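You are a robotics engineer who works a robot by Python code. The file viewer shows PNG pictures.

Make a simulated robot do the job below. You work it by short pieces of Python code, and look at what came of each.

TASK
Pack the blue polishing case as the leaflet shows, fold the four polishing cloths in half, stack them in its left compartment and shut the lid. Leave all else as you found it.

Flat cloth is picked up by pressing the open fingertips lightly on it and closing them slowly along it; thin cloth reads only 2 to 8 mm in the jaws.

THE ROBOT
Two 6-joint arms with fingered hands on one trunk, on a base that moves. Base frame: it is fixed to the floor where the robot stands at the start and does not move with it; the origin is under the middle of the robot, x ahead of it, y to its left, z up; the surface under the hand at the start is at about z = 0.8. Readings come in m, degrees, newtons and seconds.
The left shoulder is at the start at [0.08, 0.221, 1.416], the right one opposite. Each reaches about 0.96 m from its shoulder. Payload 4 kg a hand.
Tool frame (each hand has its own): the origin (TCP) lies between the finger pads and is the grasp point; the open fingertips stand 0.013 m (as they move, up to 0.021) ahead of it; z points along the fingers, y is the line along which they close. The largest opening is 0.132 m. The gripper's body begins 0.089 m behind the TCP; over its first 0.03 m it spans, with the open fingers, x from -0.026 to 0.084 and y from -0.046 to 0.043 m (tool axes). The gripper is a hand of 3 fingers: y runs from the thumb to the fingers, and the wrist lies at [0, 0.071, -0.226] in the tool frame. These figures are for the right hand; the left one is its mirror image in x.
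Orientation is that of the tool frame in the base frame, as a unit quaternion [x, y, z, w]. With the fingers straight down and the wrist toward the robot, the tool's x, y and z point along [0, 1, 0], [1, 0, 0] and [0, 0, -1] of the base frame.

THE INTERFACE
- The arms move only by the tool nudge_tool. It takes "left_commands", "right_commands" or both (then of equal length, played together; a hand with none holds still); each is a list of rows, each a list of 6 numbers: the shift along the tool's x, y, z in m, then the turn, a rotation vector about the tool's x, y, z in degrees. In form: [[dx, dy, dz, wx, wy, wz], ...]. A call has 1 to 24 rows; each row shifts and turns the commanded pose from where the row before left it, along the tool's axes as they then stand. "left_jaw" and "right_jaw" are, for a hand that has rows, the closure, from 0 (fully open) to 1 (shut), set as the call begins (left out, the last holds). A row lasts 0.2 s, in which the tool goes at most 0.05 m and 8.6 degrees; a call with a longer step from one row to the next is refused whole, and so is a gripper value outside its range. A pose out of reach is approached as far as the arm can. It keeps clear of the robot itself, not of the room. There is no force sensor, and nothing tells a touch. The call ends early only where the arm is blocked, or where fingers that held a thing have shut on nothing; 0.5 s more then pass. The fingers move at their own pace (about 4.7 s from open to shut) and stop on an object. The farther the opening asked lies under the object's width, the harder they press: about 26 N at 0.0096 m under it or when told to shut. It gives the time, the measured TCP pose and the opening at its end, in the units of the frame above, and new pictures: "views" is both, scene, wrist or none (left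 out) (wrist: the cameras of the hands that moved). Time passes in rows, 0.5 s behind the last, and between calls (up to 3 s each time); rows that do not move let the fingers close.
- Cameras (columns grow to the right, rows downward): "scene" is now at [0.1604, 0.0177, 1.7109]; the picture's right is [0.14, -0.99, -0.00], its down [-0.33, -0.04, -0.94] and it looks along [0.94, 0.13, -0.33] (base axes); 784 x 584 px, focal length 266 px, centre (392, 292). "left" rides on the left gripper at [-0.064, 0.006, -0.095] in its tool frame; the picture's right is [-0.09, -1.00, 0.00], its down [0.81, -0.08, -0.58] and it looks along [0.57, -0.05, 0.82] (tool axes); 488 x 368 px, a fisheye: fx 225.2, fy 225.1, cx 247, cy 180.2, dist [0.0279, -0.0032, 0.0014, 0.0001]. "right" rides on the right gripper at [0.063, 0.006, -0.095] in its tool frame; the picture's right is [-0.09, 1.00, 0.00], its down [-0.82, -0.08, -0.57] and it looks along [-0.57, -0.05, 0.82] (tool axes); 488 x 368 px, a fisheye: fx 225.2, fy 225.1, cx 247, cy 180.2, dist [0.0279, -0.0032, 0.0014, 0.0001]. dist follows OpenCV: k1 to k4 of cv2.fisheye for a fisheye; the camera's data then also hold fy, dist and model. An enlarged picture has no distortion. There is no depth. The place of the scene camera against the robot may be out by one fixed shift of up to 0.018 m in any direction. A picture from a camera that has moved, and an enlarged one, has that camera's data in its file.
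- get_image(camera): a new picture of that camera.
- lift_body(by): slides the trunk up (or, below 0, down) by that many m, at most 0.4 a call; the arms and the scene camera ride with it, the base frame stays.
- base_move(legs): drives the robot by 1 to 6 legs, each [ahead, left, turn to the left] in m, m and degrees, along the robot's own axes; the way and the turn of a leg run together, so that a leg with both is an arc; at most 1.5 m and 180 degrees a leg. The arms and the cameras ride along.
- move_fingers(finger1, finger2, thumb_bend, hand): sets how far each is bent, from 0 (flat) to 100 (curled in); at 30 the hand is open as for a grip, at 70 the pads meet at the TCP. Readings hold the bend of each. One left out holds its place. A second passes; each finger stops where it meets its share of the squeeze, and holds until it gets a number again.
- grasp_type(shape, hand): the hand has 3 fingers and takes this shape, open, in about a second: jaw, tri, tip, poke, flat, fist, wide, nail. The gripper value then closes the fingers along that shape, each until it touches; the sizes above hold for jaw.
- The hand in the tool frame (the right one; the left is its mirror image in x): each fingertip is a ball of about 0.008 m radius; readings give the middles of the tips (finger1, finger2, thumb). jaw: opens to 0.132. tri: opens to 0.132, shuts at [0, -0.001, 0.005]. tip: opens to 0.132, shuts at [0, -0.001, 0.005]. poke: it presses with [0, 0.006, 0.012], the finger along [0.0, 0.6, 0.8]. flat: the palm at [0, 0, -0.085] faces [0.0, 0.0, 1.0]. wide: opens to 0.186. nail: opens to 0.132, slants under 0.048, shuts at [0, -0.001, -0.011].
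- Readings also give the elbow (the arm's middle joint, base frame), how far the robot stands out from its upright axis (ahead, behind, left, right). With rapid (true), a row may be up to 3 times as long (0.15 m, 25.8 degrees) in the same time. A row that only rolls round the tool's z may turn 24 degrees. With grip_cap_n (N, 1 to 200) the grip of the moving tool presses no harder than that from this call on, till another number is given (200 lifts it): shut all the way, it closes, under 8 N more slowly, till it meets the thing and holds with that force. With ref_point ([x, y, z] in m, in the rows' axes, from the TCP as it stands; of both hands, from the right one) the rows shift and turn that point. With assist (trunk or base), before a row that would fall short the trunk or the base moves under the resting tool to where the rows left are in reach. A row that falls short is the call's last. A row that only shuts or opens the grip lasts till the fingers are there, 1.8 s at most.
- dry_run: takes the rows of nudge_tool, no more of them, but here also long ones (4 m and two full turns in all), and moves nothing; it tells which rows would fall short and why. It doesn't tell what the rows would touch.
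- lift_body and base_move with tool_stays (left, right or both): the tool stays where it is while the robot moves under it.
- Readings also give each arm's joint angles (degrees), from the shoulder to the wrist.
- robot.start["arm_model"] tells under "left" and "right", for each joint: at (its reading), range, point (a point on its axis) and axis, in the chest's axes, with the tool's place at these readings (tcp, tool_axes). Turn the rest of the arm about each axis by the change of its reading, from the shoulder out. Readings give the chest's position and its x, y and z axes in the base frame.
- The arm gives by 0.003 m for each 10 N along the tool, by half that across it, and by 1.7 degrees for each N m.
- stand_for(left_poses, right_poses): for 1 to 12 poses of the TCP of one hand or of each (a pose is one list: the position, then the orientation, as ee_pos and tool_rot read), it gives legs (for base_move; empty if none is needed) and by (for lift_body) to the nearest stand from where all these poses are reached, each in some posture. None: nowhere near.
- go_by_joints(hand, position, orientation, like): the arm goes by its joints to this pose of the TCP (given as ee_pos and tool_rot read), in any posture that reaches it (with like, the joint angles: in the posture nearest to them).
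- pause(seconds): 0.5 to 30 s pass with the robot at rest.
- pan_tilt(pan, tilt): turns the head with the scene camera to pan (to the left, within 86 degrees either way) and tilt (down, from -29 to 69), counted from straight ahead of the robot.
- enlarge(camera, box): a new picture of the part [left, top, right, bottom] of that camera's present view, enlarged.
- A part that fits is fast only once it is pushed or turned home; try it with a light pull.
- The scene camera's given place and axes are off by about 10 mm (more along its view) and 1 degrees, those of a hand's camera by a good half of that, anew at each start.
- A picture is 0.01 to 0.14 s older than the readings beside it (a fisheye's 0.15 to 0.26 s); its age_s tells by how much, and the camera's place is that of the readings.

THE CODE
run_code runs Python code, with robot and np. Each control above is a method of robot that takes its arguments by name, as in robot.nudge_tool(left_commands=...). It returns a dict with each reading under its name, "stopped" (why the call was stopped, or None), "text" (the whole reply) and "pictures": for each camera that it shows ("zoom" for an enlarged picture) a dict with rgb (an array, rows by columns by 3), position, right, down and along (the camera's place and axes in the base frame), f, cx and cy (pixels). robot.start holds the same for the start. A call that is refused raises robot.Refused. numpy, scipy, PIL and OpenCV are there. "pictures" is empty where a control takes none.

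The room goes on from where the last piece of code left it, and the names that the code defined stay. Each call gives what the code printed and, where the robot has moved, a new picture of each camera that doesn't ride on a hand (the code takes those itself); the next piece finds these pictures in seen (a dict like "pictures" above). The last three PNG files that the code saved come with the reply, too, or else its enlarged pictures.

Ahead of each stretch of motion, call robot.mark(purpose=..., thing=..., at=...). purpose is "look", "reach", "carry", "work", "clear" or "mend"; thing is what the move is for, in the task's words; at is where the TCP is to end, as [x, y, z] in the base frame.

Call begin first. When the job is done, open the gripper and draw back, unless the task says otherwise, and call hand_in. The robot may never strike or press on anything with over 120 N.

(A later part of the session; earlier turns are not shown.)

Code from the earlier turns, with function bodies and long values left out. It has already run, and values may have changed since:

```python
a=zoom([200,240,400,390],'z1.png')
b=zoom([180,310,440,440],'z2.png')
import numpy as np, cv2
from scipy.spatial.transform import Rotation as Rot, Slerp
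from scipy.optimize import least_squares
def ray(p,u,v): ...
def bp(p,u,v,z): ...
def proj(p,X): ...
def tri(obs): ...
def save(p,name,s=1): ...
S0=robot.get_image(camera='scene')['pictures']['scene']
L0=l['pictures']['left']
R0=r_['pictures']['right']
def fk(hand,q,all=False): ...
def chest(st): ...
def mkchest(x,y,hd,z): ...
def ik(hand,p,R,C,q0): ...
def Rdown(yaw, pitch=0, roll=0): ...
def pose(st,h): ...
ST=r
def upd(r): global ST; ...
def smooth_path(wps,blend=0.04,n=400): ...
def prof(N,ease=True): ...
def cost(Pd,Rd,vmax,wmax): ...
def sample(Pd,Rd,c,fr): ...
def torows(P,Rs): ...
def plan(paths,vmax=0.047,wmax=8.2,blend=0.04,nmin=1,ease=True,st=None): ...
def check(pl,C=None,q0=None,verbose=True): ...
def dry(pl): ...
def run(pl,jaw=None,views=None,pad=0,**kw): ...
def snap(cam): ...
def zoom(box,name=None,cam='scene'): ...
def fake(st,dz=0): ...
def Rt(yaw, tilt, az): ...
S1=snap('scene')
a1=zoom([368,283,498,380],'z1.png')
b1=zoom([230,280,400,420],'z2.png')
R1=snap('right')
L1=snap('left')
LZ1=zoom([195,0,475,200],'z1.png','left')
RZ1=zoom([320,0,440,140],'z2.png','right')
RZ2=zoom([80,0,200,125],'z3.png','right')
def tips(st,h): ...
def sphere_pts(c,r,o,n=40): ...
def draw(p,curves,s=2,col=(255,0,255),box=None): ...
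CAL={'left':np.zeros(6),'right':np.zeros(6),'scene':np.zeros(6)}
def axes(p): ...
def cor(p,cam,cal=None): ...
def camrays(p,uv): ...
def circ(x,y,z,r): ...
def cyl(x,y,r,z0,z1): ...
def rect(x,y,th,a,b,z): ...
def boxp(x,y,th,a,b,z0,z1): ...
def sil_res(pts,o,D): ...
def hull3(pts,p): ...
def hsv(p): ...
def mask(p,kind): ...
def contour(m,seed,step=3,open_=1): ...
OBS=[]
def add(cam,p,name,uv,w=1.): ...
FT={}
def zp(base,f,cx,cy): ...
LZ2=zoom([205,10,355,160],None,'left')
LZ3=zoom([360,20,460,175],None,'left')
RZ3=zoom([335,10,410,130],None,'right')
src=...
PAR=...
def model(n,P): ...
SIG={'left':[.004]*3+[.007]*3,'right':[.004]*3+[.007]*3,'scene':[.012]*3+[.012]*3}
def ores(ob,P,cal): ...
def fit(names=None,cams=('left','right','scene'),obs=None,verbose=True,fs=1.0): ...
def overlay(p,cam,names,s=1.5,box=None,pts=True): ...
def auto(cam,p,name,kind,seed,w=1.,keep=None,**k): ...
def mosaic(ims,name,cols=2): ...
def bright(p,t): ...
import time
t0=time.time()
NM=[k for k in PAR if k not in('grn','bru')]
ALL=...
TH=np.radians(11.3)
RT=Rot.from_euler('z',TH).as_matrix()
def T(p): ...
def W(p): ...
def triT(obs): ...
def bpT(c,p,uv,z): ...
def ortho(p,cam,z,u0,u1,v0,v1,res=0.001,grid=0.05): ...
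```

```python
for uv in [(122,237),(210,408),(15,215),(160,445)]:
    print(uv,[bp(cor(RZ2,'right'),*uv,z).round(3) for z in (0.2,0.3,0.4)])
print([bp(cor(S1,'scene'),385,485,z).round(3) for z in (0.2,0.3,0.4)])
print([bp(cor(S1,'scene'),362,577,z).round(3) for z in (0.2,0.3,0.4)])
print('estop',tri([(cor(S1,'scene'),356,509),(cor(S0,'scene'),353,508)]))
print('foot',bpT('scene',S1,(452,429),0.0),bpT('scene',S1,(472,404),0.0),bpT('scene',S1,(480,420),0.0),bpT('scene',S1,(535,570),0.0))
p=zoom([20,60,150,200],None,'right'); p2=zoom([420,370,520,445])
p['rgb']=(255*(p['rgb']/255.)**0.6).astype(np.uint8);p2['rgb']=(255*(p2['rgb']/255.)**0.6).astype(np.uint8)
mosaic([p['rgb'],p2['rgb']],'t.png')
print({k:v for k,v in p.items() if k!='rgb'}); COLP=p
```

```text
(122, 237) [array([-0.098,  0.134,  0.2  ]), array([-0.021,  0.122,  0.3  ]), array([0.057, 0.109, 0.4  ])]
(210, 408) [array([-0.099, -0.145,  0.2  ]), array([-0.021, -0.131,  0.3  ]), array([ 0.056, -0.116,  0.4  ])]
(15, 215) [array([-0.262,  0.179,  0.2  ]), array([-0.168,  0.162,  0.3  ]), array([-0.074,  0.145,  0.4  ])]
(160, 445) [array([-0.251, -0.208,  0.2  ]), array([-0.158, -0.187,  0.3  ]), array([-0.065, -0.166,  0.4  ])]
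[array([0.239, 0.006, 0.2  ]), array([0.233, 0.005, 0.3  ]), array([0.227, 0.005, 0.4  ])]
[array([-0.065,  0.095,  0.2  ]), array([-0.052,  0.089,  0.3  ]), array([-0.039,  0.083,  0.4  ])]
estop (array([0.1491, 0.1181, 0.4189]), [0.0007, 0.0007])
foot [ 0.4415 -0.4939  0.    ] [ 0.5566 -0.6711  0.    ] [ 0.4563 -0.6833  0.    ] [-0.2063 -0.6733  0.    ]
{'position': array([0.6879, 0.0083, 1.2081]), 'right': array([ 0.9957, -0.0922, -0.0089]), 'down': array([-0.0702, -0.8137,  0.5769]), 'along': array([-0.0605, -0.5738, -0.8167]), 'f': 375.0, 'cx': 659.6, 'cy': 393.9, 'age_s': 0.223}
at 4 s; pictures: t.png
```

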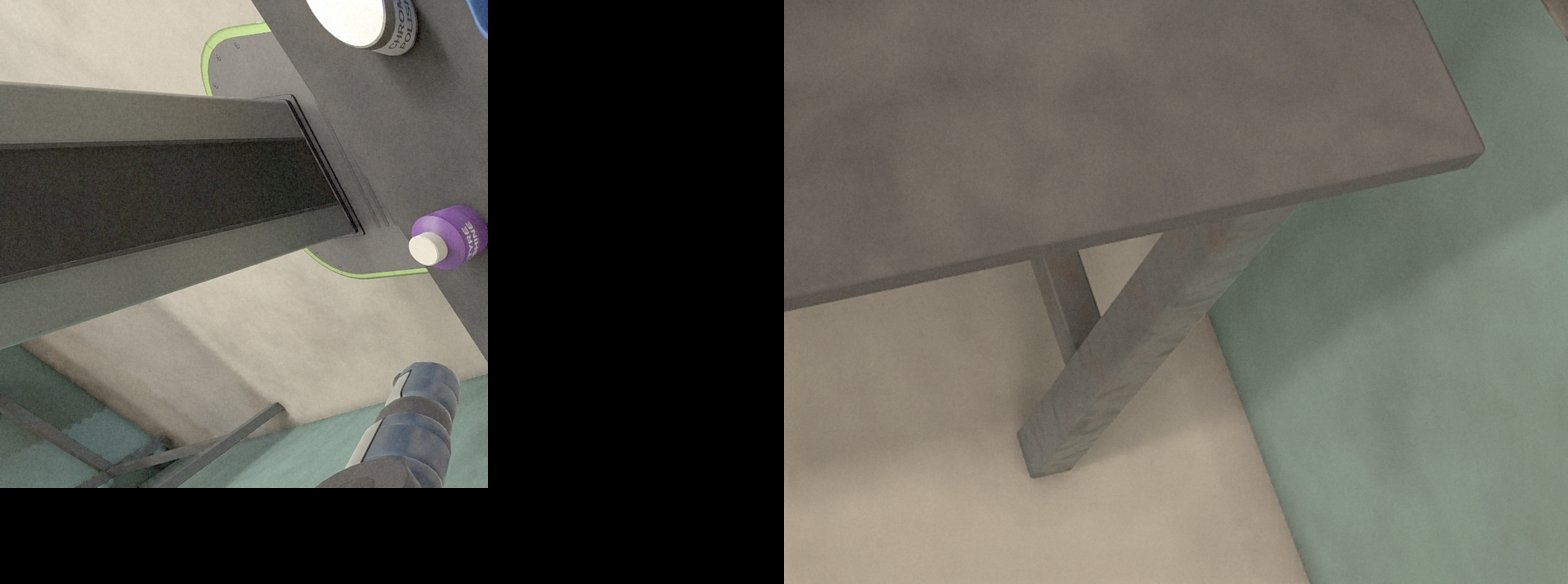

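```python
src = r'''
from scipy.spatial import cKDTree
def quad(a,b,c,res=0.005):
    a,b,c=map(np.array,(a,b,c)); n=max(2,int(np.linalg.norm(b-a)/res)+1); m=max(2,int(np.linalg.norm(c-a)/res)+1)
    s,t=np.meshgrid(np.linspace(0,1,n),np.linspace(0,1,m)); return a+s.reshape(-1,1)*(b-a)+t.reshape(-1,1)*(c-a)
def wallq(u0,v0,u1,v1,z0,z1): return quad((u0,v0,z0),(u1,v1,z0),(u0,v0,z1),0.003)
ENV={}
def setenv(n,pts): ENV[n]=cKDTree(np.asarray(pts)@RT.T)
def cylpts(u,v,r,z0,z1): return np.vstack([circ(u,v,z,r) for z in np.arange(z0,z1,0.004)]+[circ(u,v,z1,q) for q in np.arange(0,r+1e-3,0.005)])
setenv('case',np.vstack([wallq(0.584,-0.054,0.584,0.398,.81,.893),wallq(0.925,-0.054,0.925,0.398,.81,.893),wallq(0.584,-0.054,0.925,-0.054,.81,.893),wallq(0.584,0.398,0.925,0.398,.81,.893),
   wallq(0.58,-0.058,0.58,0.402,.81,.893),wallq(0.58,-0.058,0.93,-0.058,.81,.893),wallq(0.58,0.402,0.93,0.402,.81,.893),wallq(0.584,0.177,0.925,0.177,.81,.861),wallq(0.584,0.181,0.925,0.181,.81,.861)]))
setenv('lid',np.vstack([quad((0.935,-0.06,0.897),(0.935,0.402,0.897),(1.0,-0.06,1.242)),quad((0.99,0.12,1.24),(0.99,0.22,1.24),(1.0,0.12,1.28))]))
setenv('leaflet',np.vstack([quad((0.525,-0.09,0.806),(0.525,-0.51,0.806),(0.677,-0.09,1.069)),quad((0.72,-0.09,0.806),(0.72,-0.51,0.806),(0.677,-0.09,1.069))]))
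setenv('walls',np.vstack([quad((-0.6,-0.67,0.7),(1.12,-0.67,0.7),(-0.6,-0.67,1.7),0.02),quad((1.12,-0.67,0.7),(1.12,1.6,0.7),(1.12,-0.67,1.7),0.02)]))
def RtT(yaw,tilt=0,az=0): return RT@Rt(yaw,tilt,az)
def hand_spheres(h,p,R,w=0.08):
    sx=1 if h=='right' else -1; S=[]
    zt=0.005+0.008*np.sin(np.pi*np.clip(w/0.132,0,1))
    for x,sg in((0.012,1),(-0.012,1),(0,-1)):
        for t in np.linspace(0,1,10):
            S.append((x,sg*((w/2+0.008)*(1-t)+0.036*t+0.005*np.sin(np.pi*t)),zt*(1-t)-0.09*t,0.008+0.004*t))
    nf=len(S)
    for z in(-0.105,-0.125): S+= [(0,-0.015,z,0.032),(0,0.015,z,0.032)]
    S+=[(sx*0.068,0.006,-0.103,0.02),(sx*0.045,0.006,-0.115,0.014),(0,0.01,-0.15,0.038)]
    S=np.array(S); return p+S[:,:3]@R.T,S[:,3],nf
def arm_spheres(h,q,C):
    pts=C[0]+fk(h,q,True)[2]@C[1].T; c=[];r=[]
    for a,b,ra,rb,n in((pts[1],pts[3],.055,.06,8),(pts[3],pts[4],.06,.05,3),(pts[4],pts[5],.042,.042,10),(pts[5],pts[6],.056,.042,3)):
        for t in np.linspace(0,1,n): c.append(a+(b-a)*t); r.append(ra+(rb-ra)*t)
    return np.array(c),np.array(r)
def clear(c,r,skip=()):
    best=(9,'')
    for n,t in ENV.items():
        if n in skip: continue
        d=(t.query(c)[0]-r).min()
        if d<best[0]: best=(round(float(d),4),n)
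    return best
def ikbest(h,p,R,C,seeds=None):
    out=[]
    for q0 in seeds or ([0,30,0,70,30,-80,100],[0,30,0,70,-30,-80,-100],[0,40,0,60,0,-100,0]):
        q,e=ik(h,p,R,C,q0)
        if e<0.05 and not any(np.abs(q-o).max()<3 for o in out): out.append(q)
    return out
def chestT(u,v,hd,z):
    p=W([u,v,0]); return mkchest(p[0],p[1],hd+np.degrees(TH),z)
def margin(q): return min(107-abs(q[0]),q[3]-2,147-q[3],115-abs(q[5]),172-abs(q[6]),164-abs(q[4]),q[1]+66)
def opt(h,P,yaws,tilts,C,w,top=3,skip=()):
    res=[]
    for yaw in yaws:
        for tilt in tilts:
            for az in ([0] if tilt==0 else [yaw+90,yaw-90]):
                R=RtT(yaw,tilt,az); hc=clear(*hand_spheres(h,W(P),R,w)[:2],skip)
                if hc[0]<0: continue
                for q in ikbest(h,W(P),R,C):
                    ac=clear(*arm_spheres(h,q,C),skip); res.append((min(ac[0],3*hc[0],margin(q)/300),yaw,tilt,(az+180)%360-180,hc,ac,q.round()))
    res.sort(key=lambda x:-x[0]); return res[:top]
'''
open('h6.py','w').write(src); exec(src)
t0=time.time()
for (u,v,z) in [(0.27,0.0,1.5),(0.27,0.0,1.4),(0.27,-0.08,1.5),(0.27,0.08,1.45),(0.30,0.0,1.55)]:
    C=chestT(u,v,0,z); print('---',u,v,z)
    for h in ('right','left'):
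        for x in opt(h,(0.875,-0.285,0.83),[109.3,-70.7,19.3,199.3],[0,12,24],C,0.075,2): print(h,'sponge',x)
print(time.time()-t0)
```

```text
--- 0.27 0.0 1.5
right sponge (0.043, -70.7, 0, 0, (0.1324, 'leaflet'), (0.043, 'leaflet'), array([ 13.,  41.,   0.,  22.,  33., -88.,  49.]))
right sponge (0.0172, 109.3, 12, -160.7, (0.1114, 'leaflet'), (0.0172, 'leaflet'), array([ -2.,  34.,   0.,  34., 136.,  72.,  84.]))
--- 0.27 0.0 1.4
right sponge (-0.0108, -70.7, 12, -160.7, (0.1299, 'leaflet'), (-0.0108, 'leaflet'), array([  11.,   40.,    0.,   41.,   30., -110.,   67.]))
right sponge (-0.0203, 109.3, 24, -160.7, (0.1179, 'leaflet'), (-0.0203, 'leaflet'), array([  -3.,   37.,    0.,   44.,  -45.,  -91., -112.]))
left sponge (-0.0296, 199.3, 24, -70.69999999999999, (0.1, 'leaflet'), (-0.0296, 'leaflet'), array([-46.,  47.,   0.,  26., -42., -43., -82.]))
--- 0.27 -0.08 1.5
right sponge (0.0287, 109.3, 12, -160.7, (0.1114, 'leaflet'), (0.0287, 'leaflet'), array([-10.,  37.,   0.,  28., 137.,  75.,  92.]))
right sponge (0.0285, 109.3, 12, -160.7, (0.1114, 'leaflet'), (0.0285, 'leaflet'), array([-10.,  37.,   0.,  28., -43., -75., -88.]))
--- 0.27 0.08 1.45
right sponge (np.float64(0.03371689898659996), 19.3, 0, 0, (0.1046, 'leaflet'), (0.0602, 'leaflet'), array([ 12.,  51.,   0.,  12., -20., -98., -28.]))
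right sponge (np.float64(0.033712124617574564), 109.3, 24, -160.7, (0.1179, 'leaflet'), (0.0478, 'leaflet'), array([   5.,   49.,    0.,   12.,  -49.,  -72., -102.]))
--- 0.3 0.0 1.55
right sponge (0.0603, 109.3, 12, -160.7, (0.1114, 'leaflet'), (0.0603, 'leaflet'), array([ -2.,  35.,   0.,  21., 133.,  64.,  93.]))
right sponge (0.0601, 109.3, 12, -160.7, (0.1114, 'leaflet'), (0.0601, 'leaflet'), array([ -2.,  35.,   0.,  22., -47., -64., -87.]))
11.117095232009888
at 4 s; pictures: none, as the robot has not moved
```

```python
C=chestT(0.28,0.02,0,1.52)
YS=list(range(-180,180,30))
for n,P,w,hs in [('red',(0.875,-0.165,0.83),0.10,['right']),('cR',(0.87,0.116,0.838),0.09,['right']),('grn',(0.54,0.44,0.835),0.09,['left']),('cG',(0.87,0.003,0.84),0.08,['left']),
   ('jar',(0.485,0.005,0.83),0.07,['left','right']),('cJ',(0.763,0.117,0.838),0.065,['left','right']),('pur',(0.456,-0.152,0.845),0.065,['right']),('cP',(0.763,0.003,0.85),0.06,['right'])]:
    for h in hs:
        for x in opt(h,P,YS,[0,15],C,w,7): print(n,h,'%.3f'%x[0],*x[1:])
        print()
```

```text
red right 0.040 -60 0 0 (0.0488, 'case') (0.0692, 'leaflet') [  3.  43.   0.  14.  33. -83.  45.]
red right 0.031 -120 15 150 (0.0474, 'case') (0.0307, 'leaflet') [   6.   34.    0.   30. -133.   67.  -81.]
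red right 0.031 -120 15 150 (0.0474, 'case') (0.0306, 'leaflet') [  6.  34.   0.  30.  47. -67.  99.]
red right 0.020 90 0 0 (0.041, 'case') (0.02, 'leaflet') [-12.  30.   0.  38. 140.  81. 113.]
red right 0.020 90 0 0 (0.041, 'case') (0.0199, 'leaflet') [-12.  30.   0.  39. -40. -81. -67.]
red right 0.018 120 15 -150 (0.041, 'case') (0.0179, 'lid') [-13.  43.   0.  12. 132.  65.  93.]
red right 0.018 120 15 -150 (0.041, 'case') (0.0179, 'lid') [-13.  43.   0.  12. -48. -65. -87.]

cR right 0.017 -60 15 30 (0.0056, 'case') (0.0466, 'leaflet') [-25.  37.   0.  26.  48. -63.  57.]
cR right 0.013 -120 15 -30 (0.0042, 'case') (0.0544, 'leaflet') [-34.  26.   0.  46.  12. -30. 140.]

grn left 0.109 -150 15 -60 (0.0539, 'case') (0.1093, 'case') [ 68. -21.   0.  99.  40. -58. 132.]
grn left 0.090 -150 0 0 (0.0388, 'case') (0.0903, 'case') [ 54. -25.   0. 104.  22. -44. 144.]
grn left 0.082 -180 0 0 (0.0274, 'case') (0.095, 'case') [ 62. -22.   0. 101.  39. -64. 106.]
grn left 0.081 -180 15 -90 (0.027, 'case') (0.1091, 'case') [ 67. -14.   0.  94.  43. -79. 110.]
grn left 0.057 -120 15 150 (0.0189, 'case') (0.0671, 'case') [  29.  -22.    0.  100.  -38.  -54. -138.]
grn left 0.055 -120 0 0 (0.0393, 'case') (0.0847, 'case') [  44.  -26.    0.  104.  -16.  -41. -155.]
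grn left 0.052 -90 0 0 (0.0174, 'case') (0.0795, 'case') [  36.  -23.    0.  102.  -37.  -60. -112.]

cG left 0.017 60 15 -30 (0.0058, 'case') (0.0527, 'lid') [-17.  27.   0.  44.  44. -74.  57.]
cG left 0.011 -150 0 0 (0.0038, 'case') (0.0651, 'lid') [-31.  28.   0.  43. 138.  58.  80.]
cG left 0.011 -150 0 0 (0.0038, 'case') (0.0651, 'lid') [ -31.   28.    0.   43.  -42.  -58. -100.]
cG left 0.011 -150 15 -60 (0.0038, 'case') (0.0859, 'lid') [-28.  18.   0.  58. 144.  48.  81.]
cG left 0.011 -150 15 -60 (0.0038, 'case') (0.0859, 'lid') [-28.  18.   0.  58. -36. -48. -99.]
cG left 0.004 150 0 0 (0.0038, 'case') (0.0651, 'lid') [-24.  21.   0.  55.   6. -37. 171.]
cG left 0.002 120 15 30 (0.0008, 'case') (0.0847, 'case') [-26.  17.   0.  59.  19. -37. 129.]

jar left 0.117 60 15 -30 (0.0526, 'case') (0.1168, 'case') [-53. -28.   0. 103.  40. -53.  89.]
jar left 0.114 150 0 0 (0.0464, 'case') (0.1181, 'case') [ -73.  -24.    0.  102.  -33.  -52. -122.]
jar left 0.112 -180 15 -90 (0.0404, 'case') (0.1168, 'case') [-73. -27.   0. 103. -42. -57. -83.]
jar left 0.099 -180 0 0 (0.0404, 'case') (0.1207, 'case') [-77. -19.   0.  99. -40. -74. -93.]
jar left 0.098 30 15 -60 (0.0423, 'case') (0.0982, 'case') [-44. -23.   0. 100.  43. -80.  60.]
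jar left 0.098 150 15 -120 (0.0372, 'case') (0.0982, 'case') [ -59.  -28.    0.  103.  -14.  -34. -137.]
jar left 0.095 60 0 0 (0.0319, 'case') (0.0945, 'case') [-48. -20.   0.  99.  41. -71.  97.]

jar right 0.118 -150 0 0 (0.0464, 'case') (0.1182, 'case') [ -70.  -28.    0.  105.  -33.  -49. -124.]
jar right 0.116 -180 15 90 (0.0404, 'case') (0.1168, 'case') [-70. -31.   0. 105. -42. -54. -85.]
jar right 0.113 -60 15 30 (0.052, 'leaflet') (0.1129, 'leaflet') [-47. -31.   0. 105.  43. -56.  82.]
jar right 0.105 -180 0 0 (0.0404, 'case') (0.1207, 'case') [-76. -24.   0. 102. -41. -72. -94.]
jar right 0.101 -90 15 0 (0.0515, 'leaflet') (0.1315, 'case') [-64. -32.   0. 105.  11. -32. 142.]
jar right 0.094 -180 15 -90 (0.0404, 'case') (0.1168, 'case') [ -79.  -15.    0.   94.  -42.  -86. -101.]
jar right 0.089 150 15 60 (0.0481, 'case') (0.1316, 'case') [-80. -26.   0. 102. -43. -82. -56.]

cJ left 0.093 -180 15 90 (0.037, 'case') (0.0932, 'leaflet') [ -29.    1.    0.   80.  -36.  -55. -142.]
cJ left 0.087 -150 0 0 (0.029, 'case') (0.1173, 'leaflet') [ -25.    1.    0.   82.  -36.  -62. -113.]
cJ left 0.075 -150 15 120 (0.0289, 'case') (0.0755, 'leaflet') [ -30.    9.    0.   70.  -43.  -73. -115.]
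cJ left 0.070 -180 0 0 (0.0387, 'case') (0.1186, 'case') [ -21.   -3.    0.   85.  -18.  -46. -151.]
cJ left 0.067 -150 15 -60 (0.0224, 'case') (0.1052, 'case') [ -19.   -6.    0.   88.  -29.  -48. -112.]
cJ left 0.047 150 0 0 (0.0187, 'case') (0.1143, 'case') [-15.  -3.   0.  86.  14. -45. 158.]
cJ left 0.046 -120 15 150 (0.0152, 'case') (0.0962, 'leaflet') [-27.  17.   0.  59. 139.  89.  87.]

cJ right 0.097 -180 0 0 (0.0387, 'case') (0.0966, 'leaflet') [ -44.   14.    0.   64.  -34.  -53. -122.]
cJ right 0.091 -180 15 -90 (0.0303, 'case') (0.102, 'case') [ -49.   24.    0.   49.  -44.  -61. -119.]
cJ right 0.066 -150 15 -60 (0.0224, 'case') (0.1052, 'case') [ -47.   14.    0.   63.  -32.  -45. -152.]
cJ right 0.062 -180 15 90 (0.037, 'case') (0.0622, 'leaflet') [ -38.    8.    0.   71.  -21.  -41. -125.]
cJ right 0.061 -30 0 0 (0.029, 'case') (0.0611, 'leaflet') [-31.  34.   0.  32.  34. -89.  54.]
cJ right 0.056 150 15 60 (0.0188, 'case') (0.0942, 'leaflet') [-44.  11.   0.  68. 139.  60.  95.]
cJ right 0.056 150 15 60 (0.0188, 'case') (0.0942, 'leaflet') [-44.  11.   0.  68. -41. -60. -85.]

pur right 0.095 -120 15 150 (0.0337, 'leaflet') (0.0982, 'leaflet') [ 21. -38.   0. 110.  42. -83.  95.]
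pur right 0.090 -180 15 -90 (0.0299, 'leaflet') (0.1427, 'leaflet') [-78. -39.   0. 111. -43. -80. -97.]
pur right 0.084 -90 0 0 (0.052, 'leaflet') (0.1234, 'leaflet') [ 13. -41.   0. 113.  39. -85.  69.]
pur right 0.081 150 0 0 (0.0344, 'leaflet') (0.1427, 'leaflet') [-68. -42.   0. 113. -40. -81. -72.]
pur right 0.074 -150 15 120 (0.0361, 'leaflet') (0.1205, 'leaflet') [ 31. -44.   0. 112.  46. -67. 106.]
pur right 0.072 150 15 -120 (0.0361, 'leaflet') (0.1204, 'leaflet') [-65. -33.   0. 109. -38. -94. -87.]
pur right 0.068 -150 15 -60 (0.0332, 'leaflet') (0.159, 'leaflet') [ -86.  -45.    0.  113.  -46.  -63. -109.]

cP right 0.069 150 15 -120 (0.0271, 'case') (0.0692, 'leaflet') [ -38.   16.    0.   62.  -43.  -79. -109.]
cP right 0.066 -180 15 -90 (0.0341, 'case') (0.0662, 'leaflet') [ -38.    8.    0.   74.  -39.  -61. -134.]
cP right 0.050 150 0 0 (0.0259, 'case') (0.0501, 'leaflet') [ -35.    7.    0.   77.  -38.  -69. -105.]
cP right 0.042 120 15 -150 (0.0141, 'case') (0.0622, 'leaflet') [-35.  25.   0.  50. 142.  93.  94.]
cP right 0.042 120 15 -150 (0.0141, 'case') (0.0622, 'leaflet') [-35.  25.   0.  50. -38. -93. -86.]
cP right 0.036 -30 15 -120 (0.0171, 'case') (0.0356, 'leaflet') [ -24.   32.    0.   37.   25. -104.   58.]
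cP right 0.032 120 0 0 (0.0106, 'case') (0.0567, 'leaflet') [-36.  13.   0.  69. 140.  87. 100.]
at 4 s; pictures: none, as the robot has not moved
```

```python
def ev(h,P,yaw,tilt,C,w,sgn=1,seeds=None):
    az=yaw+(90 if h=='right' else -90)*sgn; R=RtT(yaw,tilt,az); hc=clear(*hand_spheres(h,W(P),R,w)[:2])
    qs=ikbest(h,W(P),R,C,seeds or ([0,30,0,70,30,-80,100],[0,30,0,70,-30,-80,-100]))
    qs=[q for q in qs if q[5]<0]
    if not qs: return 'x'
    q=qs[0]; ac=clear(*arm_spheres(h,q,C)); return '%d/%d h%.3f a%.3f%s el%d j7 %d'%(yaw,tilt,hc[0],ac[0],ac[1][:3],q[3],q[6])
for (u,v,z) in [(0.28,0.02,1.545),(0.28,0.0,1.52),(0.29,0.0,1.545),(0.26,0.0,1.51)]:
    C=chestT(u,v,0,z); print('---',u,v,z)
    for tilt in (8,14):
        print('red',[ev('right',(0.875,-0.165,0.83),y,tilt,C,0.10) for y in(-30,-45,-60,-80)])
        print('cR ',[ev('right',(0.87,0.116,0.838),y,tilt,C,0.09) for y in(-55,-65,-120,-130)])
    print('spo',[ev('right',(0.875,-0.285,0.833),-70.7,t,C,0.08) for t in(0,6,12)])
    print('pS ',[ev('right',(0.649,0.1165,0.838),-90,t,C,0.07) for t in(0,6,12)])
    print('cP ',[ev('right',(0.763,0.003,0.85),y,t,C,0.06) for y,t in((-30,0),(-60,0),(-90,0),(-45,12),(-120,12),(-140,0))])
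    print('cG ',[ev('left',(0.87,0.003,0.84),y,t,C,0.08) for y,t in((60,14),(50,14),(135,0),(135,12),(-135,0),(-135,12))])
```

```text
--- 0.28 0.02 1.545
red ['x', 'x', '-60/8 h0.048 a0.057lea el19 j7 38', '-80/8 h0.042 a0.017lea el39 j7 58']
cR  ['x', 'x', '-120/8 h0.005 a0.066lea el29 j7 126', '-130/8 h0.010 a0.073lea el29 j7 149']
red ['x', 'x', '-60/14 h0.048 a0.025lea el33 j7 36', '-80/14 h0.041 a-0.003lea el47 j7 54']
cR  ['x', 'x', '-120/14 h0.004 a0.067lea el33 j7 134', '-130/14 h0.009 a0.079lea el30 j7 161']
spo ['x', 'x', '-70/12 h0.116 a0.039lea el24 j7 34']
pS  ['-90/0 h0.006 a0.075lea el75 j7 115', '-90/6 h0.006 a0.083cas el78 j7 115', '-90/12 h0.006 a0.075cas el80 j7 116']
cP  ['-30/0 h0.015 a0.012lea el50 j7 47', '-60/0 h0.005 a-0.004lea el60 j7 71', '-90/0 h0.005 a-0.016lea el69 j7 96', '-45/12 h0.003 a-0.016lea el65 j7 51', '-120/12 h0.008 a0.000lea el79 j7 132', '-140/0 h0.011 a-0.008lea el77 j7 156']
cG  ['60/14 h0.006 a0.050lid el29 j7 51', 'x', '135/0 h0.009 a0.061lid el45 j7 140', '135/12 h0.007 a0.084cas el49 j7 154', 'x', 'x']
--- 0.28 0.0 1.52
red ['x', '-45/8 h0.056 a0.044lea el25 j7 32', '-60/8 h0.048 a0.020lea el38 j7 46', '-80/8 h0.042 a-0.004lea el50 j7 64']
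cR  ['x', 'x', '-120/8 h0.005 a0.049lea el36 j7 135', '-130/8 h0.010 a0.056lea el36 j7 155']
red ['x', '-45/14 h0.056 a0.024lea el34 j7 29', '-60/14 h0.048 a0.000lea el45 j7 43', '-80/14 h0.041 a-0.019lea el56 j7 60']
cR  ['x', '-65/14 h0.004 a0.056lea el19 j7 59', '-120/14 h0.004 a0.052lea el40 j7 141', '-130/14 h0.009 a0.064lea el37 j7 165']
spo ['-70/0 h0.132 a0.072lea el12 j7 44', '-70/6 h0.127 a0.028lea el34 j7 45', '-70/12 h0.116 a0.006lea el42 j7 42']
pS  ['-90/0 h0.006 a0.071lea el78 j7 120', '-90/6 h0.006 a0.082lea el81 j7 120', '-90/12 h0.006 a0.075cas el83 j7 121']
cP  ['-30/0 h0.015 a-0.001lea el55 j7 52', '-60/0 h0.005 a-0.014lea el65 j7 76', '-90/0 h0.005 a-0.021lea el73 j7 101', '-45/12 h0.003 a-0.024lea el69 j7 56', '-120/12 h0.008 a0.000lea el83 j7 138', '-140/0 h0.011 a-0.012lea el81 j7 161']
cG  ['60/14 h0.006 a0.050lid el45 j7 56', '50/14 h0.005 a0.034lid el38 j7 47', '135/0 h0.009 a0.061lid el56 j7 142', '135/12 h0.007 a0.084cas el60 j7 152', '-135/0 h0.005 a0.061lid el39 j7 -87', 'x']
--- 0.29 0.0 1.545
red ['x', 'x', '-60/8 h0.048 a0.040lea el30 j7 43', '-80/8 h0.042 a0.011lea el44 j7 60']
cR  ['x', 'x', '-120/8 h0.005 a0.064lea el27 j7 129', '-130/8 h0.010 a0.071lea el26 j7 154']
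red ['x', '-45/14 h0.056 a0.050lea el23 j7 25', '-60/14 h0.048 a0.017lea el39 j7 39', '-80/14 h0.041 a-0.007lea el51 j7 57']
cR  ['x', 'x', '-120/14 h0.004 a0.064lea el31 j7 139', '-130/14 h0.009 a0.076lea el27 j7 168']
spo ['x', '-70/6 h0.127 a0.050lea el24 j7 41', '-70/12 h0.116 a0.024lea el35 j7 38']
pS  ['-90/0 h0.006 a0.071lea el74 j7 118', '-90/6 h0.006 a0.083lea el77 j7 119', '-90/12 h0.006 a0.075cas el79 j7 120']
cP  ['-30/0 h0.015 a0.011lea el50 j7 50', '-60/0 h0.005 a-0.004lea el61 j7 74', '-90/0 h0.005 a-0.015lea el69 j7 99', '-45/12 h0.003 a-0.016lea el66 j7 54', '-120/12 h0.008 a0.000lea el79 j7 137', '-140/0 h0.011 a-0.011lea el77 j7 161']
cG  ['60/14 h0.006 a0.050lid el38 j7 53', '50/14 h0.005 a0.034lid el29 j7 43', '135/0 h0.009 a0.061lid el51 j7 139', '135/12 h0.007 a0.084cas el55 j7 152', '-135/0 h0.005 a0.061lid el31 j7 -82', 'x']
--- 0.26 0.0 1.51
red ['x', 'x', '-60/8 h0.048 a0.026lea el31 j7 45', '-80/8 h0.042 a-0.003lea el45 j7 64']
cR  ['x', 'x', '-120/8 h0.005 a0.054lea el31 j7 132', '-130/8 h0.010 a0.061lea el31 j7 152']
red ['x', '-45/14 h0.056 a0.035lea el25 j7 27', '-60/14 h0.048 a0.003lea el40 j7 42', '-80/14 h0.041 a-0.020lea el52 j7 60']
cR  ['x', 'x', '-120/14 h0.004 a0.056lea el36 j7 139', '-130/14 h0.009 a0.068lea el33 j7 162']
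spo ['x', '-70/6 h0.127 a0.036lea el26 j7 44', '-70/12 h0.116 a0.009lea el37 j7 42']
pS  ['-90/0 h0.006 a0.072lea el78 j7 119', '-90/6 h0.006 a0.083cas el81 j7 119', '-90/12 h0.006 a0.075cas el83 j7 120']
cP  ['-30/0 h0.015 a-0.001lea el52 j7 51', '-60/0 h0.005 a-0.015lea el62 j7 76', '-90/0 h0.005 a-0.022lea el71 j7 101', '-45/12 h0.003 a-0.025lea el67 j7 56', '-120/12 h0.008 a0.000lea el82 j7 136', '-140/0 h0.011 a-0.011lea el80 j7 160']
cG  ['60/14 h0.006 a0.050lid el40 j7 55', '50/14 h0.005 a0.034lid el31 j7 45', '135/0 h0.009 a0.061lid el52 j7 141', '135/12 h0.007 a0.084cas el57 j7 150', '-135/0 h0.005 a0.061lid el34 j7 -87', 'x']
at 4 s; pictures: none, as the robot has not moved
```

```python
SN=([0,30,0,70,-30,-80,-100],)
for (u,v,z) in [(0.28,0.02,1.545),(0.28,0.0,1.545),(0.26,0.0,1.545),(0.28,0.02,1.57),(0.28,-0.03,1.56)]:
    C=chestT(u,v,0,z); print('---',u,v,z)
    for tilt in (0,6):
        print('red',[ev('right',(0.875,-0.165,0.83),y,tilt,C,0.10,1,SN) for y in(70,90,110,135)])
        print('cR ',[ev('right',(0.87,0.116,0.838),y,tilt,C,0.09,1,SN) for y in(130,135,140)])
    print('spo',[ev('right',(0.875,-0.285,0.833),109.3,t,C,0.08,1,SN) for t in(0,6,12)])
    print('pS ',[ev('right',(0.649,0.1165,0.838),90,t,C,0.07,1,SN) for t in(0,6,12)])
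    print('cP ',[ev('right',(0.763,0.003,0.85),y,t,C,0.06,1,SN) for y,t in((120,0),(135,0),(150,0),(150,10))])
    print('cG ',[ev('left',(0.87,0.003,0.84),y,t,C,0.08) for y,t in((135,0),(135,12))])
```

```text
--- 0.28 0.02 1.545
red ['x', '90/0 h0.041 a0.039lid el21 j7 -60', '110/0 h0.040 a0.018lea el39 j7 -80', '135/0 h0.050 a-0.003lea el50 j7 -104']
cR  ['x', 'x', 'x']
red ['x', 'x', '110/6 h0.041 a0.039lid el21 j7 -77', '135/6 h0.049 a0.009lea el42 j7 -103']
cR  ['x', 'x', 'x']
spo ['109/0 h0.089 a0.013lea el44 j7 -91', '109/6 h0.100 a0.034lea el33 j7 -90', 'x']
pS  ['90/0 h0.006 a0.092cas el49 j7 -35', '90/6 h0.006 a0.101cas el43 j7 -39', '90/12 h0.006 a0.107cas el34 j7 -43']
cP  ['120/0 h0.011 a0.060lea el62 j7 -76', '135/0 h0.017 a0.058lea el66 j7 -89', '150/0 h0.026 a0.053lea el70 j7 -102', '150/10 h0.028 a0.067lea el61 j7 -104']
cG  ['135/0 h0.009 a0.061lid el45 j7 140', '135/12 h0.007 a0.084cas el49 j7 154']
--- 0.28 0.0 1.545
red ['x', 'x', '110/0 h0.040 a0.022lea el36 j7 -77', '135/0 h0.050 a-0.002lea el49 j7 -101']
cR  ['x', 'x', 'x']
red ['x', 'x', 'x', '135/6 h0.049 a0.012lea el40 j7 -100']
cR  ['x', 'x', 'x']
spo ['109/0 h0.089 a0.013lea el44 j7 -89', '109/6 h0.100 a0.034lea el33 j7 -89', 'x']
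pS  ['90/0 h0.006 a0.092cas el43 j7 -33', '90/6 h0.006 a0.101cas el36 j7 -37', '90/12 h0.006 a0.107cas el21 j7 -40']
cP  ['120/0 h0.011 a0.057lea el59 j7 -74', '135/0 h0.017 a0.055lea el64 j7 -87', '150/0 h0.026 a0.050lea el68 j7 -99', '150/10 h0.028 a0.063lea el58 j7 -102']
cG  ['135/0 h0.009 a0.061lid el48 j7 138', '135/12 h0.007 a0.084cas el52 j7 150']
--- 0.26 0.0 1.545
red ['x', 'x', '110/0 h0.040 a0.039lea el22 j7 -72', '135/0 h0.050 a0.006lea el41 j7 -99']
cR  ['x', 'x', 'x']
red ['x', 'x', 'x', '135/6 h0.049 a0.024lea el29 j7 -97']
cR  ['x', 'x', 'x']
spo ['109/0 h0.089 a0.023lea el35 j7 -86', 'x', 'x']
pS  ['90/0 h0.006 a0.092cas el37 j7 -34', '90/6 h0.006 a0.101cas el27 j7 -37', 'x']
cP  ['120/0 h0.011 a0.061lea el54 j7 -74', '135/0 h0.017 a0.058lea el59 j7 -87', '150/0 h0.026 a0.053lea el64 j7 -100', '150/10 h0.028 a0.068lea el53 j7 -102']
cG  ['135/0 h0.009 a0.061lid el40 j7 134', '135/12 h0.007 a0.084cas el46 j7 148']
--- 0.28 0.02 1.57
red ['x', 'x', '110/0 h0.040 a0.047lea el21 j7 -71', '135/0 h0.050 a0.013lea el40 j7 -98']
cR  ['x', 'x', 'x']
red ['x', 'x', 'x', '135/6 h0.049 a0.033lea el28 j7 -95']
cR  ['x', 'x', 'x']
spo ['109/0 h0.089 a0.034lea el32 j7 -85', 'x', 'x']
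pS  ['90/0 h0.006 a0.092cas el39 j7 -32', '90/6 h0.006 a0.101cas el30 j7 -36', 'x']
cP  ['120/0 h0.011 a0.065lea el55 j7 -73', '135/0 h0.017 a0.061lea el60 j7 -85', '150/0 h0.026 a0.055lea el64 j7 -98', '150/10 h0.028 a0.071lea el54 j7 -100']
cG  ['135/0 h0.009 a0.061lid el33 j7 133', '135/12 h0.007 a0.084cas el39 j7 153']
--- 0.28 -0.03 1.56
red ['x', 'x', '110/0 h0.040 a0.052lea el16 j7 -66', '135/0 h0.050 a0.012lea el40 j7 -94']
cR  ['x', 'x', 'x']
red ['x', 'x', 'x', '135/6 h0.049 a0.034lea el26 j7 -91']
cR  ['x', 'x', 'x']
spo ['109/0 h0.089 a0.025lea el37 j7 -83', '109/6 h0.100 a0.064lea el17 j7 -79', 'x']
pS  ['x', 'x', 'x']
cP  ['120/0 h0.011 a0.057lea el48 j7 -69', '135/0 h0.017 a0.053lea el54 j7 -81', '150/0 h0.026 a0.047lea el59 j7 -94', '150/10 h0.028 a0.064lea el46 j7 -96']
cG  ['135/0 h0.009 a0.061lid el45 j7 131', '135/12 h0.007 a0.084cas el51 j7 143']
at 4 s; pictures: none, as the robot has not moved
```

```python
src=r'''
WO=np.array([0,0.071,-0.226])
def G(h,P,yaw,tilt=0,sgn=1):
    return W(P),RtT(yaw,tilt,yaw+(90 if h=='right' else -90)*sgn)
def GW(h,Wr,yaw,tilt=0):
    p,R=G(h,Wr,yaw,tilt); return p-R@WO,R
def check2(pl,w=None,C=None,q0=None,skip=()):
    C=C or chest(ST); o=check(pl,C,q0); sp={}
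    for h,(P,Rs) in pl.items():
        ww=(w or {}).get(h,ST[h+'_gripper_width'])
        hc=[clear(*hand_spheres(h,P[i],Rs[i].as_matrix(),ww)[:2],skip)+(i,) for i in range(len(P))]
        ac=[clear(*arm_spheres(h,o[h][i],C),skip)+(i,) for i in range(len(P))]
        print('   ',h,'hand clear',min(hc),'arm clear',min(ac))
    N=len(next(iter(pl.values()))[0]); d=[]
    for i in range(N):
        S={}
        for h in('left','right'):
            if h in pl: p,R,q=pl[h][0][i],pl[h][1][i].as_matrix(),o[h][i]
            else: p,R=pose(ST,h); q=ST[h+'_joint angles']
            c,r,_=hand_spheres(h,p,R,0.1); c2,r2=arm_spheres(h,q,C); S[h]=(np.vstack([c,c2]),np.r_[r,r2])
        d.append((np.linalg.norm(S['left'][0][:,None]-S['right'][0][None],axis=2)-S['left'][1][:,None]-S['right'][1][None]).min())
    print('    between arms %.3f at %d'%(min(d),int(np.argmin(d))))
    return o
def J(w): return float(np.clip(1-w/0.132,0,1))
'''
open('h7.py','w').write(src); exec(src)
for h in('left','right'):
    p,R=pose(ST,h); print(h,T(p),T(p+R@WO))
paths={'left':[(W((0.66,0.27,1.04)),RtT(55,28,10)),G('left',(0.54,0.44,1.00),135,12)],
 'right':[GW('right',(0.722,-0.215,1.342),-50,6),GW('right',(0.705,-0.27,1.335),-80,35)]}
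pl=plan(paths); o=check2(pl); dry(pl)
C1=chestT(0.28,0.02,0,1.545)
for f in (0.33,0.66,1):
    Cf=chestT(0.28*f,0.02*f,-11.5*(1-f),1.545)
    for h in paths:
        q,e=ik(h,*paths[h][-1],Cf,o[h][-1]); print(f,h,q.round(),round(e,2),clear(*arm_spheres(h,q,Cf)),T(paths[h][-1][0]))
```

```text
left [0.759  0.0747 1.0289] [0.7139 0.0844 1.2613]
right [ 0.6571 -0.1883  1.1137] [ 0.7288 -0.202   1.3391]
left rows 19 maxerr 0.00 at 12 qmin [   0.    6.    0.   57.    0. -111.   -0.] qmax [ 49.  38.   0.  98.  38. -87.  97.] qend [ 49.   6.   0.  97.  38. -87.  97.] maxstep 6.0 elbow end [0.13 0.28 1.18] elbow zmin 1.18
right rows 19 maxerr 0.25 at 2 qmin [ -14.   54.    0.    5.   10. -115.   15.] qmax [ -8.  71.   0.  38.  49. -75.  59.] qend [ -8.  54.   0.  38.  49. -75.  58.] maxstep 6.0 elbow end [ 0.4  -0.17  1.36] elbow zmin 1.36
    left hand clear (0.0945, 'case', 19) arm clear (0.1748, 'leaflet', 0)
    right hand clear (0.0396, 'leaflet', 10) arm clear (0.1751, 'leaflet', 0)
    between arms 0.130 at 0
right hand would fall short: row 10, 13 (row 10: joint 3 at its end (1 is at the shoulder); short by 0.004 m and 2.0 degrees; another posture of the arm reaches the last pose; with assist the robot looks for a place from which the rows are in reach)
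left fingertips at the last pose, as now bent (base frame): [[0.387, 0.588, 0.999], [0.374, 0.568, 0.994], [0.504, 0.495, 0.998]]
right fingertips at the last pose, as now bent (base frame): [[0.874, -0.078, 1.157], [0.856, -0.086, 1.143], [0.81, 0.057, 1.151]]
0.33 left [ 51.  -4.   0. 109.  40. -91.  93.] 0.0 (0.2473, 'case') [0.54 0.44 1.  ]
0.33 right [ -3.  32.   0.  79.  47. -89.  71.] 0.0 (0.1855, 'leaflet') [ 0.8203 -0.1776  1.1499]
0.66 left [ 56. -14.   0. 118.  41. -97.  86.] 0.0 (0.2473, 'case') [0.54 0.44 1.  ]
0.66 right [  3.  16.   0. 103.  48. -97.  76.] 0.0 (0.1737, 'leaflet') [ 0.8203 -0.1776  1.1499]
1 left [  66.  -22.    0.  124.   42. -104.   75.] 0.0 (0.2473, 'case') [0.54 0.44 1.  ]
1 right [  11.    1.    0.  123.   51. -102.   77.] 0.0 (0.158, 'leaflet') [ 0.8203 -0.1776  1.1499]
at 4 s; pictures: scene
```

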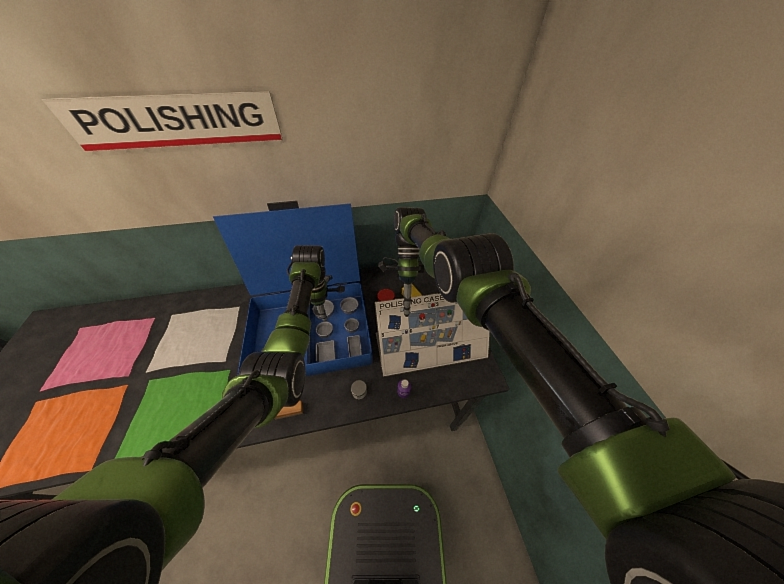

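```python
for w1,y1,t1,w2 in [((0.712,-0.215,1.338),-50,12,(0.68,-0.27,1.33)),((0.718,-0.21,1.338),-45,12,(0.67,-0.27,1.33)),((0.70,-0.22,1.338),-55,16,(0.68,-0.27,1.33))]:
    paths['right']=[GW('right',w1,y1,t1),GW('right',w2,-80,35)]
    pl=plan(paths); o=check2({'right':pl['right']}); dry({'right':pl['right']})
```

```text
right rows 19 maxerr 0.24 at 0 qmin [ -14.   47.    0.    5.   10. -115.   15.] qmax [ -8.  71.   0.  51.  48. -79.  62.] qend [ -8.  47.   0.  51.  48. -79.  62.] maxstep 5.0 elbow end [ 0.38 -0.18  1.32] elbow zmin 1.32
    right hand clear (0.0404, 'leaflet', 11) arm clear (0.1751, 'leaflet', 0)
    between arms 0.080 at 11
right hand would fall short: row 6, 8, 10, 12, 14, 16 (row 6: joint 3 at its end (1 is at the shoulder); short by 0.003 m and 2.0 degrees; another posture of the arm reaches the last pose; with assist the robot looks for a place from which the rows are in reach)
right fingertips at the last pose, as now bent (base frame): [[0.85, -0.083, 1.152], [0.832, -0.09, 1.138], [0.786, 0.052, 1.146]]
right rows 19 maxerr 0.24 at 0 qmin [ -14.   45.    0.    5.   10. -115.   15.] qmax [ -8.  71.   0.  55.  47. -81.  64.] qend [ -8.  45.   0.  55.  47. -81.  64.] maxstep 6.0 elbow end [ 0.37 -0.18  1.31] elbow zmin 1.31
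    right hand clear (0.0411, 'leaflet', 10) arm clear (0.1751, 'leaflet', 0)
    between arms 0.080 at 10
right hand would fall short: row 7, 9, 12, 14, 16, 18 (row 7: joint 3 at its end (1 is at the shoulder); short by 0.008 m and 4.0 degrees; another posture of the arm reaches the last pose; with assist the robot looks for a place from which the rows are in reach)
right fingertips at the last pose, as now bent (base frame): [[0.84, -0.085, 1.152], [0.822, -0.092, 1.138], [0.776, 0.05, 1.146]]
right rows 19 maxerr 0.24 at 0 qmin [ -14.   47.    0.    5.   10. -115.   15.] qmax [ -8.  71.   0.  51.  48. -79.  62.] qend [ -8.  47.   0.  51.  48. -79.  62.] maxstep 5.0 elbow end [ 0.38 -0.18  1.32] elbow zmin 1.32
    right hand clear (0.0432, 'leaflet', 10) arm clear (0.1751, 'leaflet', 0)
    between arms 0.072 at 12
right hand would fall short: row 5, 7, 9, 12 (row 5: joint 3 at its end (1 is at the shoulder); short by 0.007 m and 5.0 degrees; another posture of the arm reaches the last pose; with assist the robot looks for a place from which the rows are in reach)
right fingertips at the last pose, as now bent (base frame): [[0.85, -0.083, 1.152], [0.832, -0.09, 1.138], [0.786, 0.052, 1.146]]
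at 4 s; pictures: scene
```

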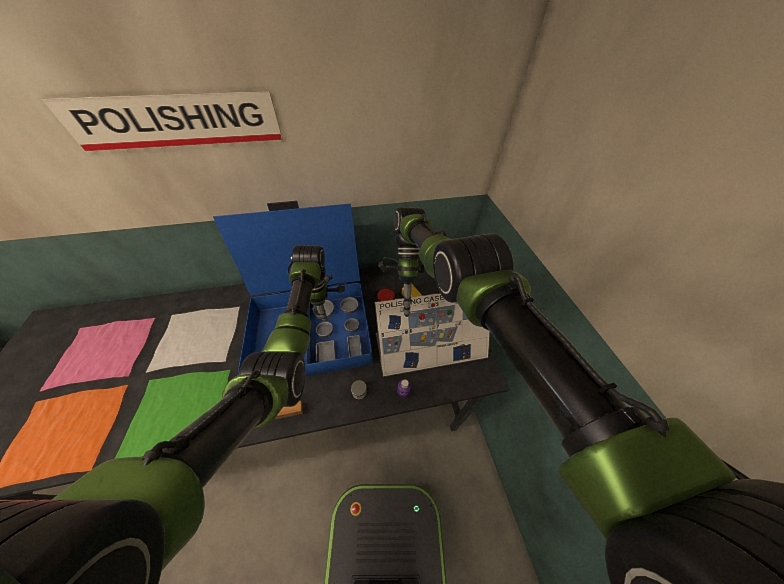

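```python
tgt=GW('right',(0.705,-0.27,1.34),-80,35); C=chest(ST)
qe,e=ik('right',*tgt,C,[-8,54,0,38,49,-75,58]); q0=np.array(ST['right_joint angles']); print(qe,e)
for t in np.linspace(0,1,11):
    q=q0+(qe-q0)*t; p,R=fk('right',q); p=C[0]+C[1]@p+[0.0045,0,-0.0025]; R=C[1]@R
    print(T(p),clear(*hand_spheres('right',p,R,0.132)[:2]))
```

```text
[ -8.0936  54.2854   0.      39.0832  48.4834 -75.8954  58.8178] 3.8612880478304685e-14
[ 0.6573 -0.1884  1.1141] (0.0563, 'leaflet')
[ 0.6798 -0.1846  1.1083] (0.065, 'leaflet')
[ 0.7015 -0.1814  1.105 ] (0.0392, 'leaflet')
[ 0.7222 -0.1789  1.1042] (0.0158, 'leaflet')
[ 0.7417 -0.177   1.1056] (0.0107, 'leaflet')
[ 0.7597 -0.1759  1.1091] (0.0306, 'leaflet')
[ 0.7762 -0.1753  1.1145] (0.0547, 'leaflet')
[ 0.7911 -0.1754  1.1217] (0.0791, 'leaflet')
[ 0.8041 -0.176   1.1305] (0.1034, 'leaflet')
[ 0.8154 -0.177   1.1408] (0.1271, 'leaflet')
[ 0.8248 -0.1785  1.1524] (0.1503, 'leaflet')
at 4 s; pictures: none, as the robot has not moved
```

```python
for Wr,y,tl_ in [((0.705,-0.27,1.40),-85,33),((0.70,-0.26,1.42),-90,35),((0.72,-0.25,1.40),-90,30),((0.72,-0.25,1.41),-90,35)]:
    tgt=GW('right',Wr,y,tl_); qe,e=ik('right',*tgt,C,[-8,54,0,38,49,-75,58]); cl=[]
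    for t in np.linspace(0,1,21):
        q=q0+(qe-q0)*t; p,R=fk('right',q); p=C[0]+C[1]@p+[0.0045,0,-0.0025]; R=C[1]@R
        cl.append(clear(*hand_spheres('right',p,R,0.132)[:2])[0])
    q1,e1=ik('right',*tgt,C1,qe)
    print(Wr,qe.round(),round(e,2),min(cl),T(tgt[0]),q1.round(),round(e1,2))
```

```text
(0.705, -0.27, 1.4) [ -8.  55.   0.  48.  45. -80.  71.] 0.0 0.0238 [ 0.8214 -0.1885  1.2105] [  11.    8.    0.  128.   51. -108.   90.] 0.0
(0.7, -0.26, 1.42) [ -9.  54.   0.  53.  43. -78.  76.] 0.0 0.0259 [ 0.8296 -0.189   1.2349] [  10.    9.    0.  131.   47. -106.   95.] 0.0
(0.72, -0.25, 1.4) [-10.  59.   0.  40.  43. -75.  75.] 0.0 0.0229 [ 0.833  -0.179   1.2043] [   8.    9.    0.  126.   46. -106.   96.] 0.0
(0.72, -0.25, 1.41) [-10.  59.   0.  41.  43. -72.  72.] 0.0 0.0245 [ 0.8496 -0.179   1.2249] [   8.   10.    0.  127.   46. -103.   94.] 0.0
at 4 s; pictures: none, as the robot has not moved
```

```python
O,e=triT([('right',R1,((1164-781)/1.6,76/1.6)),('right',R0,(367/2,148/2)),('scene',a1,(116,137))]); print(O,e)
BL=T(PAR['ptLBL']); d=O-BL; n=np.array([-d[2],0,d[0]]); n/=np.linalg.norm(n)
def onleaf(c,p,uv):
    o,dd=ray(cor(p,c),*uv); o=T(o);dd=T(dd); return o+dd*((BL-o)@n)/(dd@n)
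print(onleaf('scene',a1,(45,116)),onleaf('scene',a1,(420,63)),onleaf('right',R1,((1281-781)/1.6,493/1.6)),onleaf('right',R0,(460/2,150/2)),onleaf('right',R0,(540/2,385/2)))
```

```text
[ 0.6666 -0.1312  1.0515] [0.0016, 0.0009, 0.001]
[ 0.676  -0.0918  1.0679] [ 0.6753 -0.3101  1.0666] [ 0.6744 -0.511   1.065 ] [ 0.6733 -0.1317  1.063 ] [ 0.6735 -0.1445  1.0635]
at 4 s; pictures: none, as the robot has not moved
```

```python
paths={'left':[(W((0.66,0.27,1.04)),RtT(55,28,10)),G('left',(0.54,0.44,1.00),135,12)],
 'right':[GW('right',(0.7288,-0.21,1.342),-45,2),GW('right',(0.7288,-0.23,1.346),-75,16)]}
pl=plan(paths); o=check2(pl); dry(pl)
```

```text
left rows 19 maxerr 0.00 at 12 qmin [   0.    6.    0.   57.    0. -111.   -0.] qmax [ 49.  38.   0.  98.  38. -87.  97.] qend [ 49.   6.   0.  97.  38. -87.  97.] maxstep 6.0 elbow end [0.13 0.28 1.18] elbow zmin 1.18
right rows 19 maxerr 0.31 at 4 qmin [ -14.   68.    0.    5.   10. -115.   15.] qmax [-11.  71.   0.  12.  43. -81.  62.] qend [-12.  68.   0.  12.  43. -81.  62.] maxstep 4.0 elbow end [ 0.44 -0.15  1.44] elbow zmin 1.44
    left hand clear (0.0945, 'case', 19) arm clear (0.1748, 'leaflet', 0)
    right hand clear (0.0381, 'leaflet', 12) arm clear (0.1751, 'leaflet', 0)
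    between arms 0.130 at 0
every row is in reach
left fingertips at the last pose, as now bent (base frame): [[0.387, 0.588, 0.999], [0.374, 0.568, 0.994], [0.504, 0.495, 0.998]]
right fingertips at the last pose, as now bent (base frame): [[0.825, -0.052, 1.131], [0.804, -0.063, 1.125], [0.748, 0.076, 1.129]]
at 4 s; pictures: scene
```

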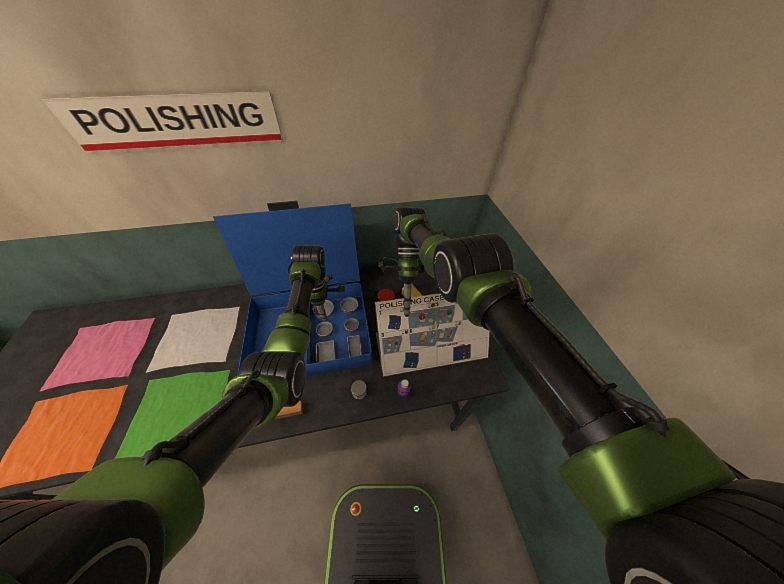

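```python
robot.mark(purpose="reach", thing="red wax tin and green tin", at=[float(x) for x in W((0.82,-0.18,1.15))])
r=run(pl,jaw={'left':J(0.095)})
tgt=GW('right',(0.705,-0.265,1.335),-80,35); qe,e=ik('right',*tgt,chest(ST),[-8,54,0,38,49,-75,58])
if not r['stopped']:
    r=upd(robot.go_by_joints(hand='right',position=[float(x) for x in tgt[0]],orientation=[float(x) for x in Rot.from_matrix(tgt[1]).as_quat()],like=[float(x) for x in qe]))
    print(r['text'],tgt[0])
L2=snap('left');R2=snap('right');S2=snap('scene')
save(np.hstack([L2['rgb'],R2['rgb']]),'lr.png',1.6)
```

```text
left [0.4414 0.5363 1.0015] err mm [-1.9 -1.   1.5] deg 0.1 w 0.0931 q [49.1, 5.8, 0.0, 98.5, 38.4, -87.2, 96.8]
right [0.7838 0.0093 1.1318] err mm [-0.3  0.8  3. ] deg 0.3 w 0.132 q [-11.5, 61.5, 0.0, 26.7, 42.7, -86.1, 66.8]
clock: 10.1
left_ee_pos: [0.4413, 0.5368, 1.0012]
left_tool_rot: [-0.469, 0.877, 0.048, 0.092]
left_gripper_width: 0.0931
left_shape: jaw
left_bend: [41.0, 41.0, 42.0]
left_fingertips: [[-0.0115, 0.0548, 0.0055], [0.0117, 0.0547, 0.0052], [-0.0002, -0.0552, 0.0035]]
left_joint angles: [49.2, 5.8, 0.0, 98.5, 38.4, -87.3, 96.8]
left_elbow: [0.13, 0.278, 1.176]
right_ee_pos: [0.8404, -0.0073, 1.1487]
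right_tool_rot: [0.938, 0.177, 0.293, -0.055]
right_gripper_width: 0.132
right_shape: jaw
right_bend: [30.0, 30.0, 30.0]
right_fingertips: [[0.0125, 0.0737, 0.0051], [-0.0119, 0.0741, 0.0046], [-0.0004, -0.0752, 0.0041]]
right_joint angles: [-8.5, 54.2, 0.0, 38.7, 48.4, -75.4, 58.8]
right_elbow: [0.403, -0.173, 1.357]
trunk travel left (down, up): [-0.798, 0.042]
robot x, y, heading: [0.0005, -0.0002, -0.2]
stands out: [0.89, 0.29, 0.6, 0.3]
chest position: [0.0046, 0.002, 1.5451]
chest axes: [[1.0, 0.0, -0.003], [0.0, 1.0, -0.0013], [0.003, 0.0013, 1.0]]
head pan, tilt: [0.1, 50.0] [ 0.8382 -0.0085  1.1499]
at 10 s; pictures: scene, lr.png
```

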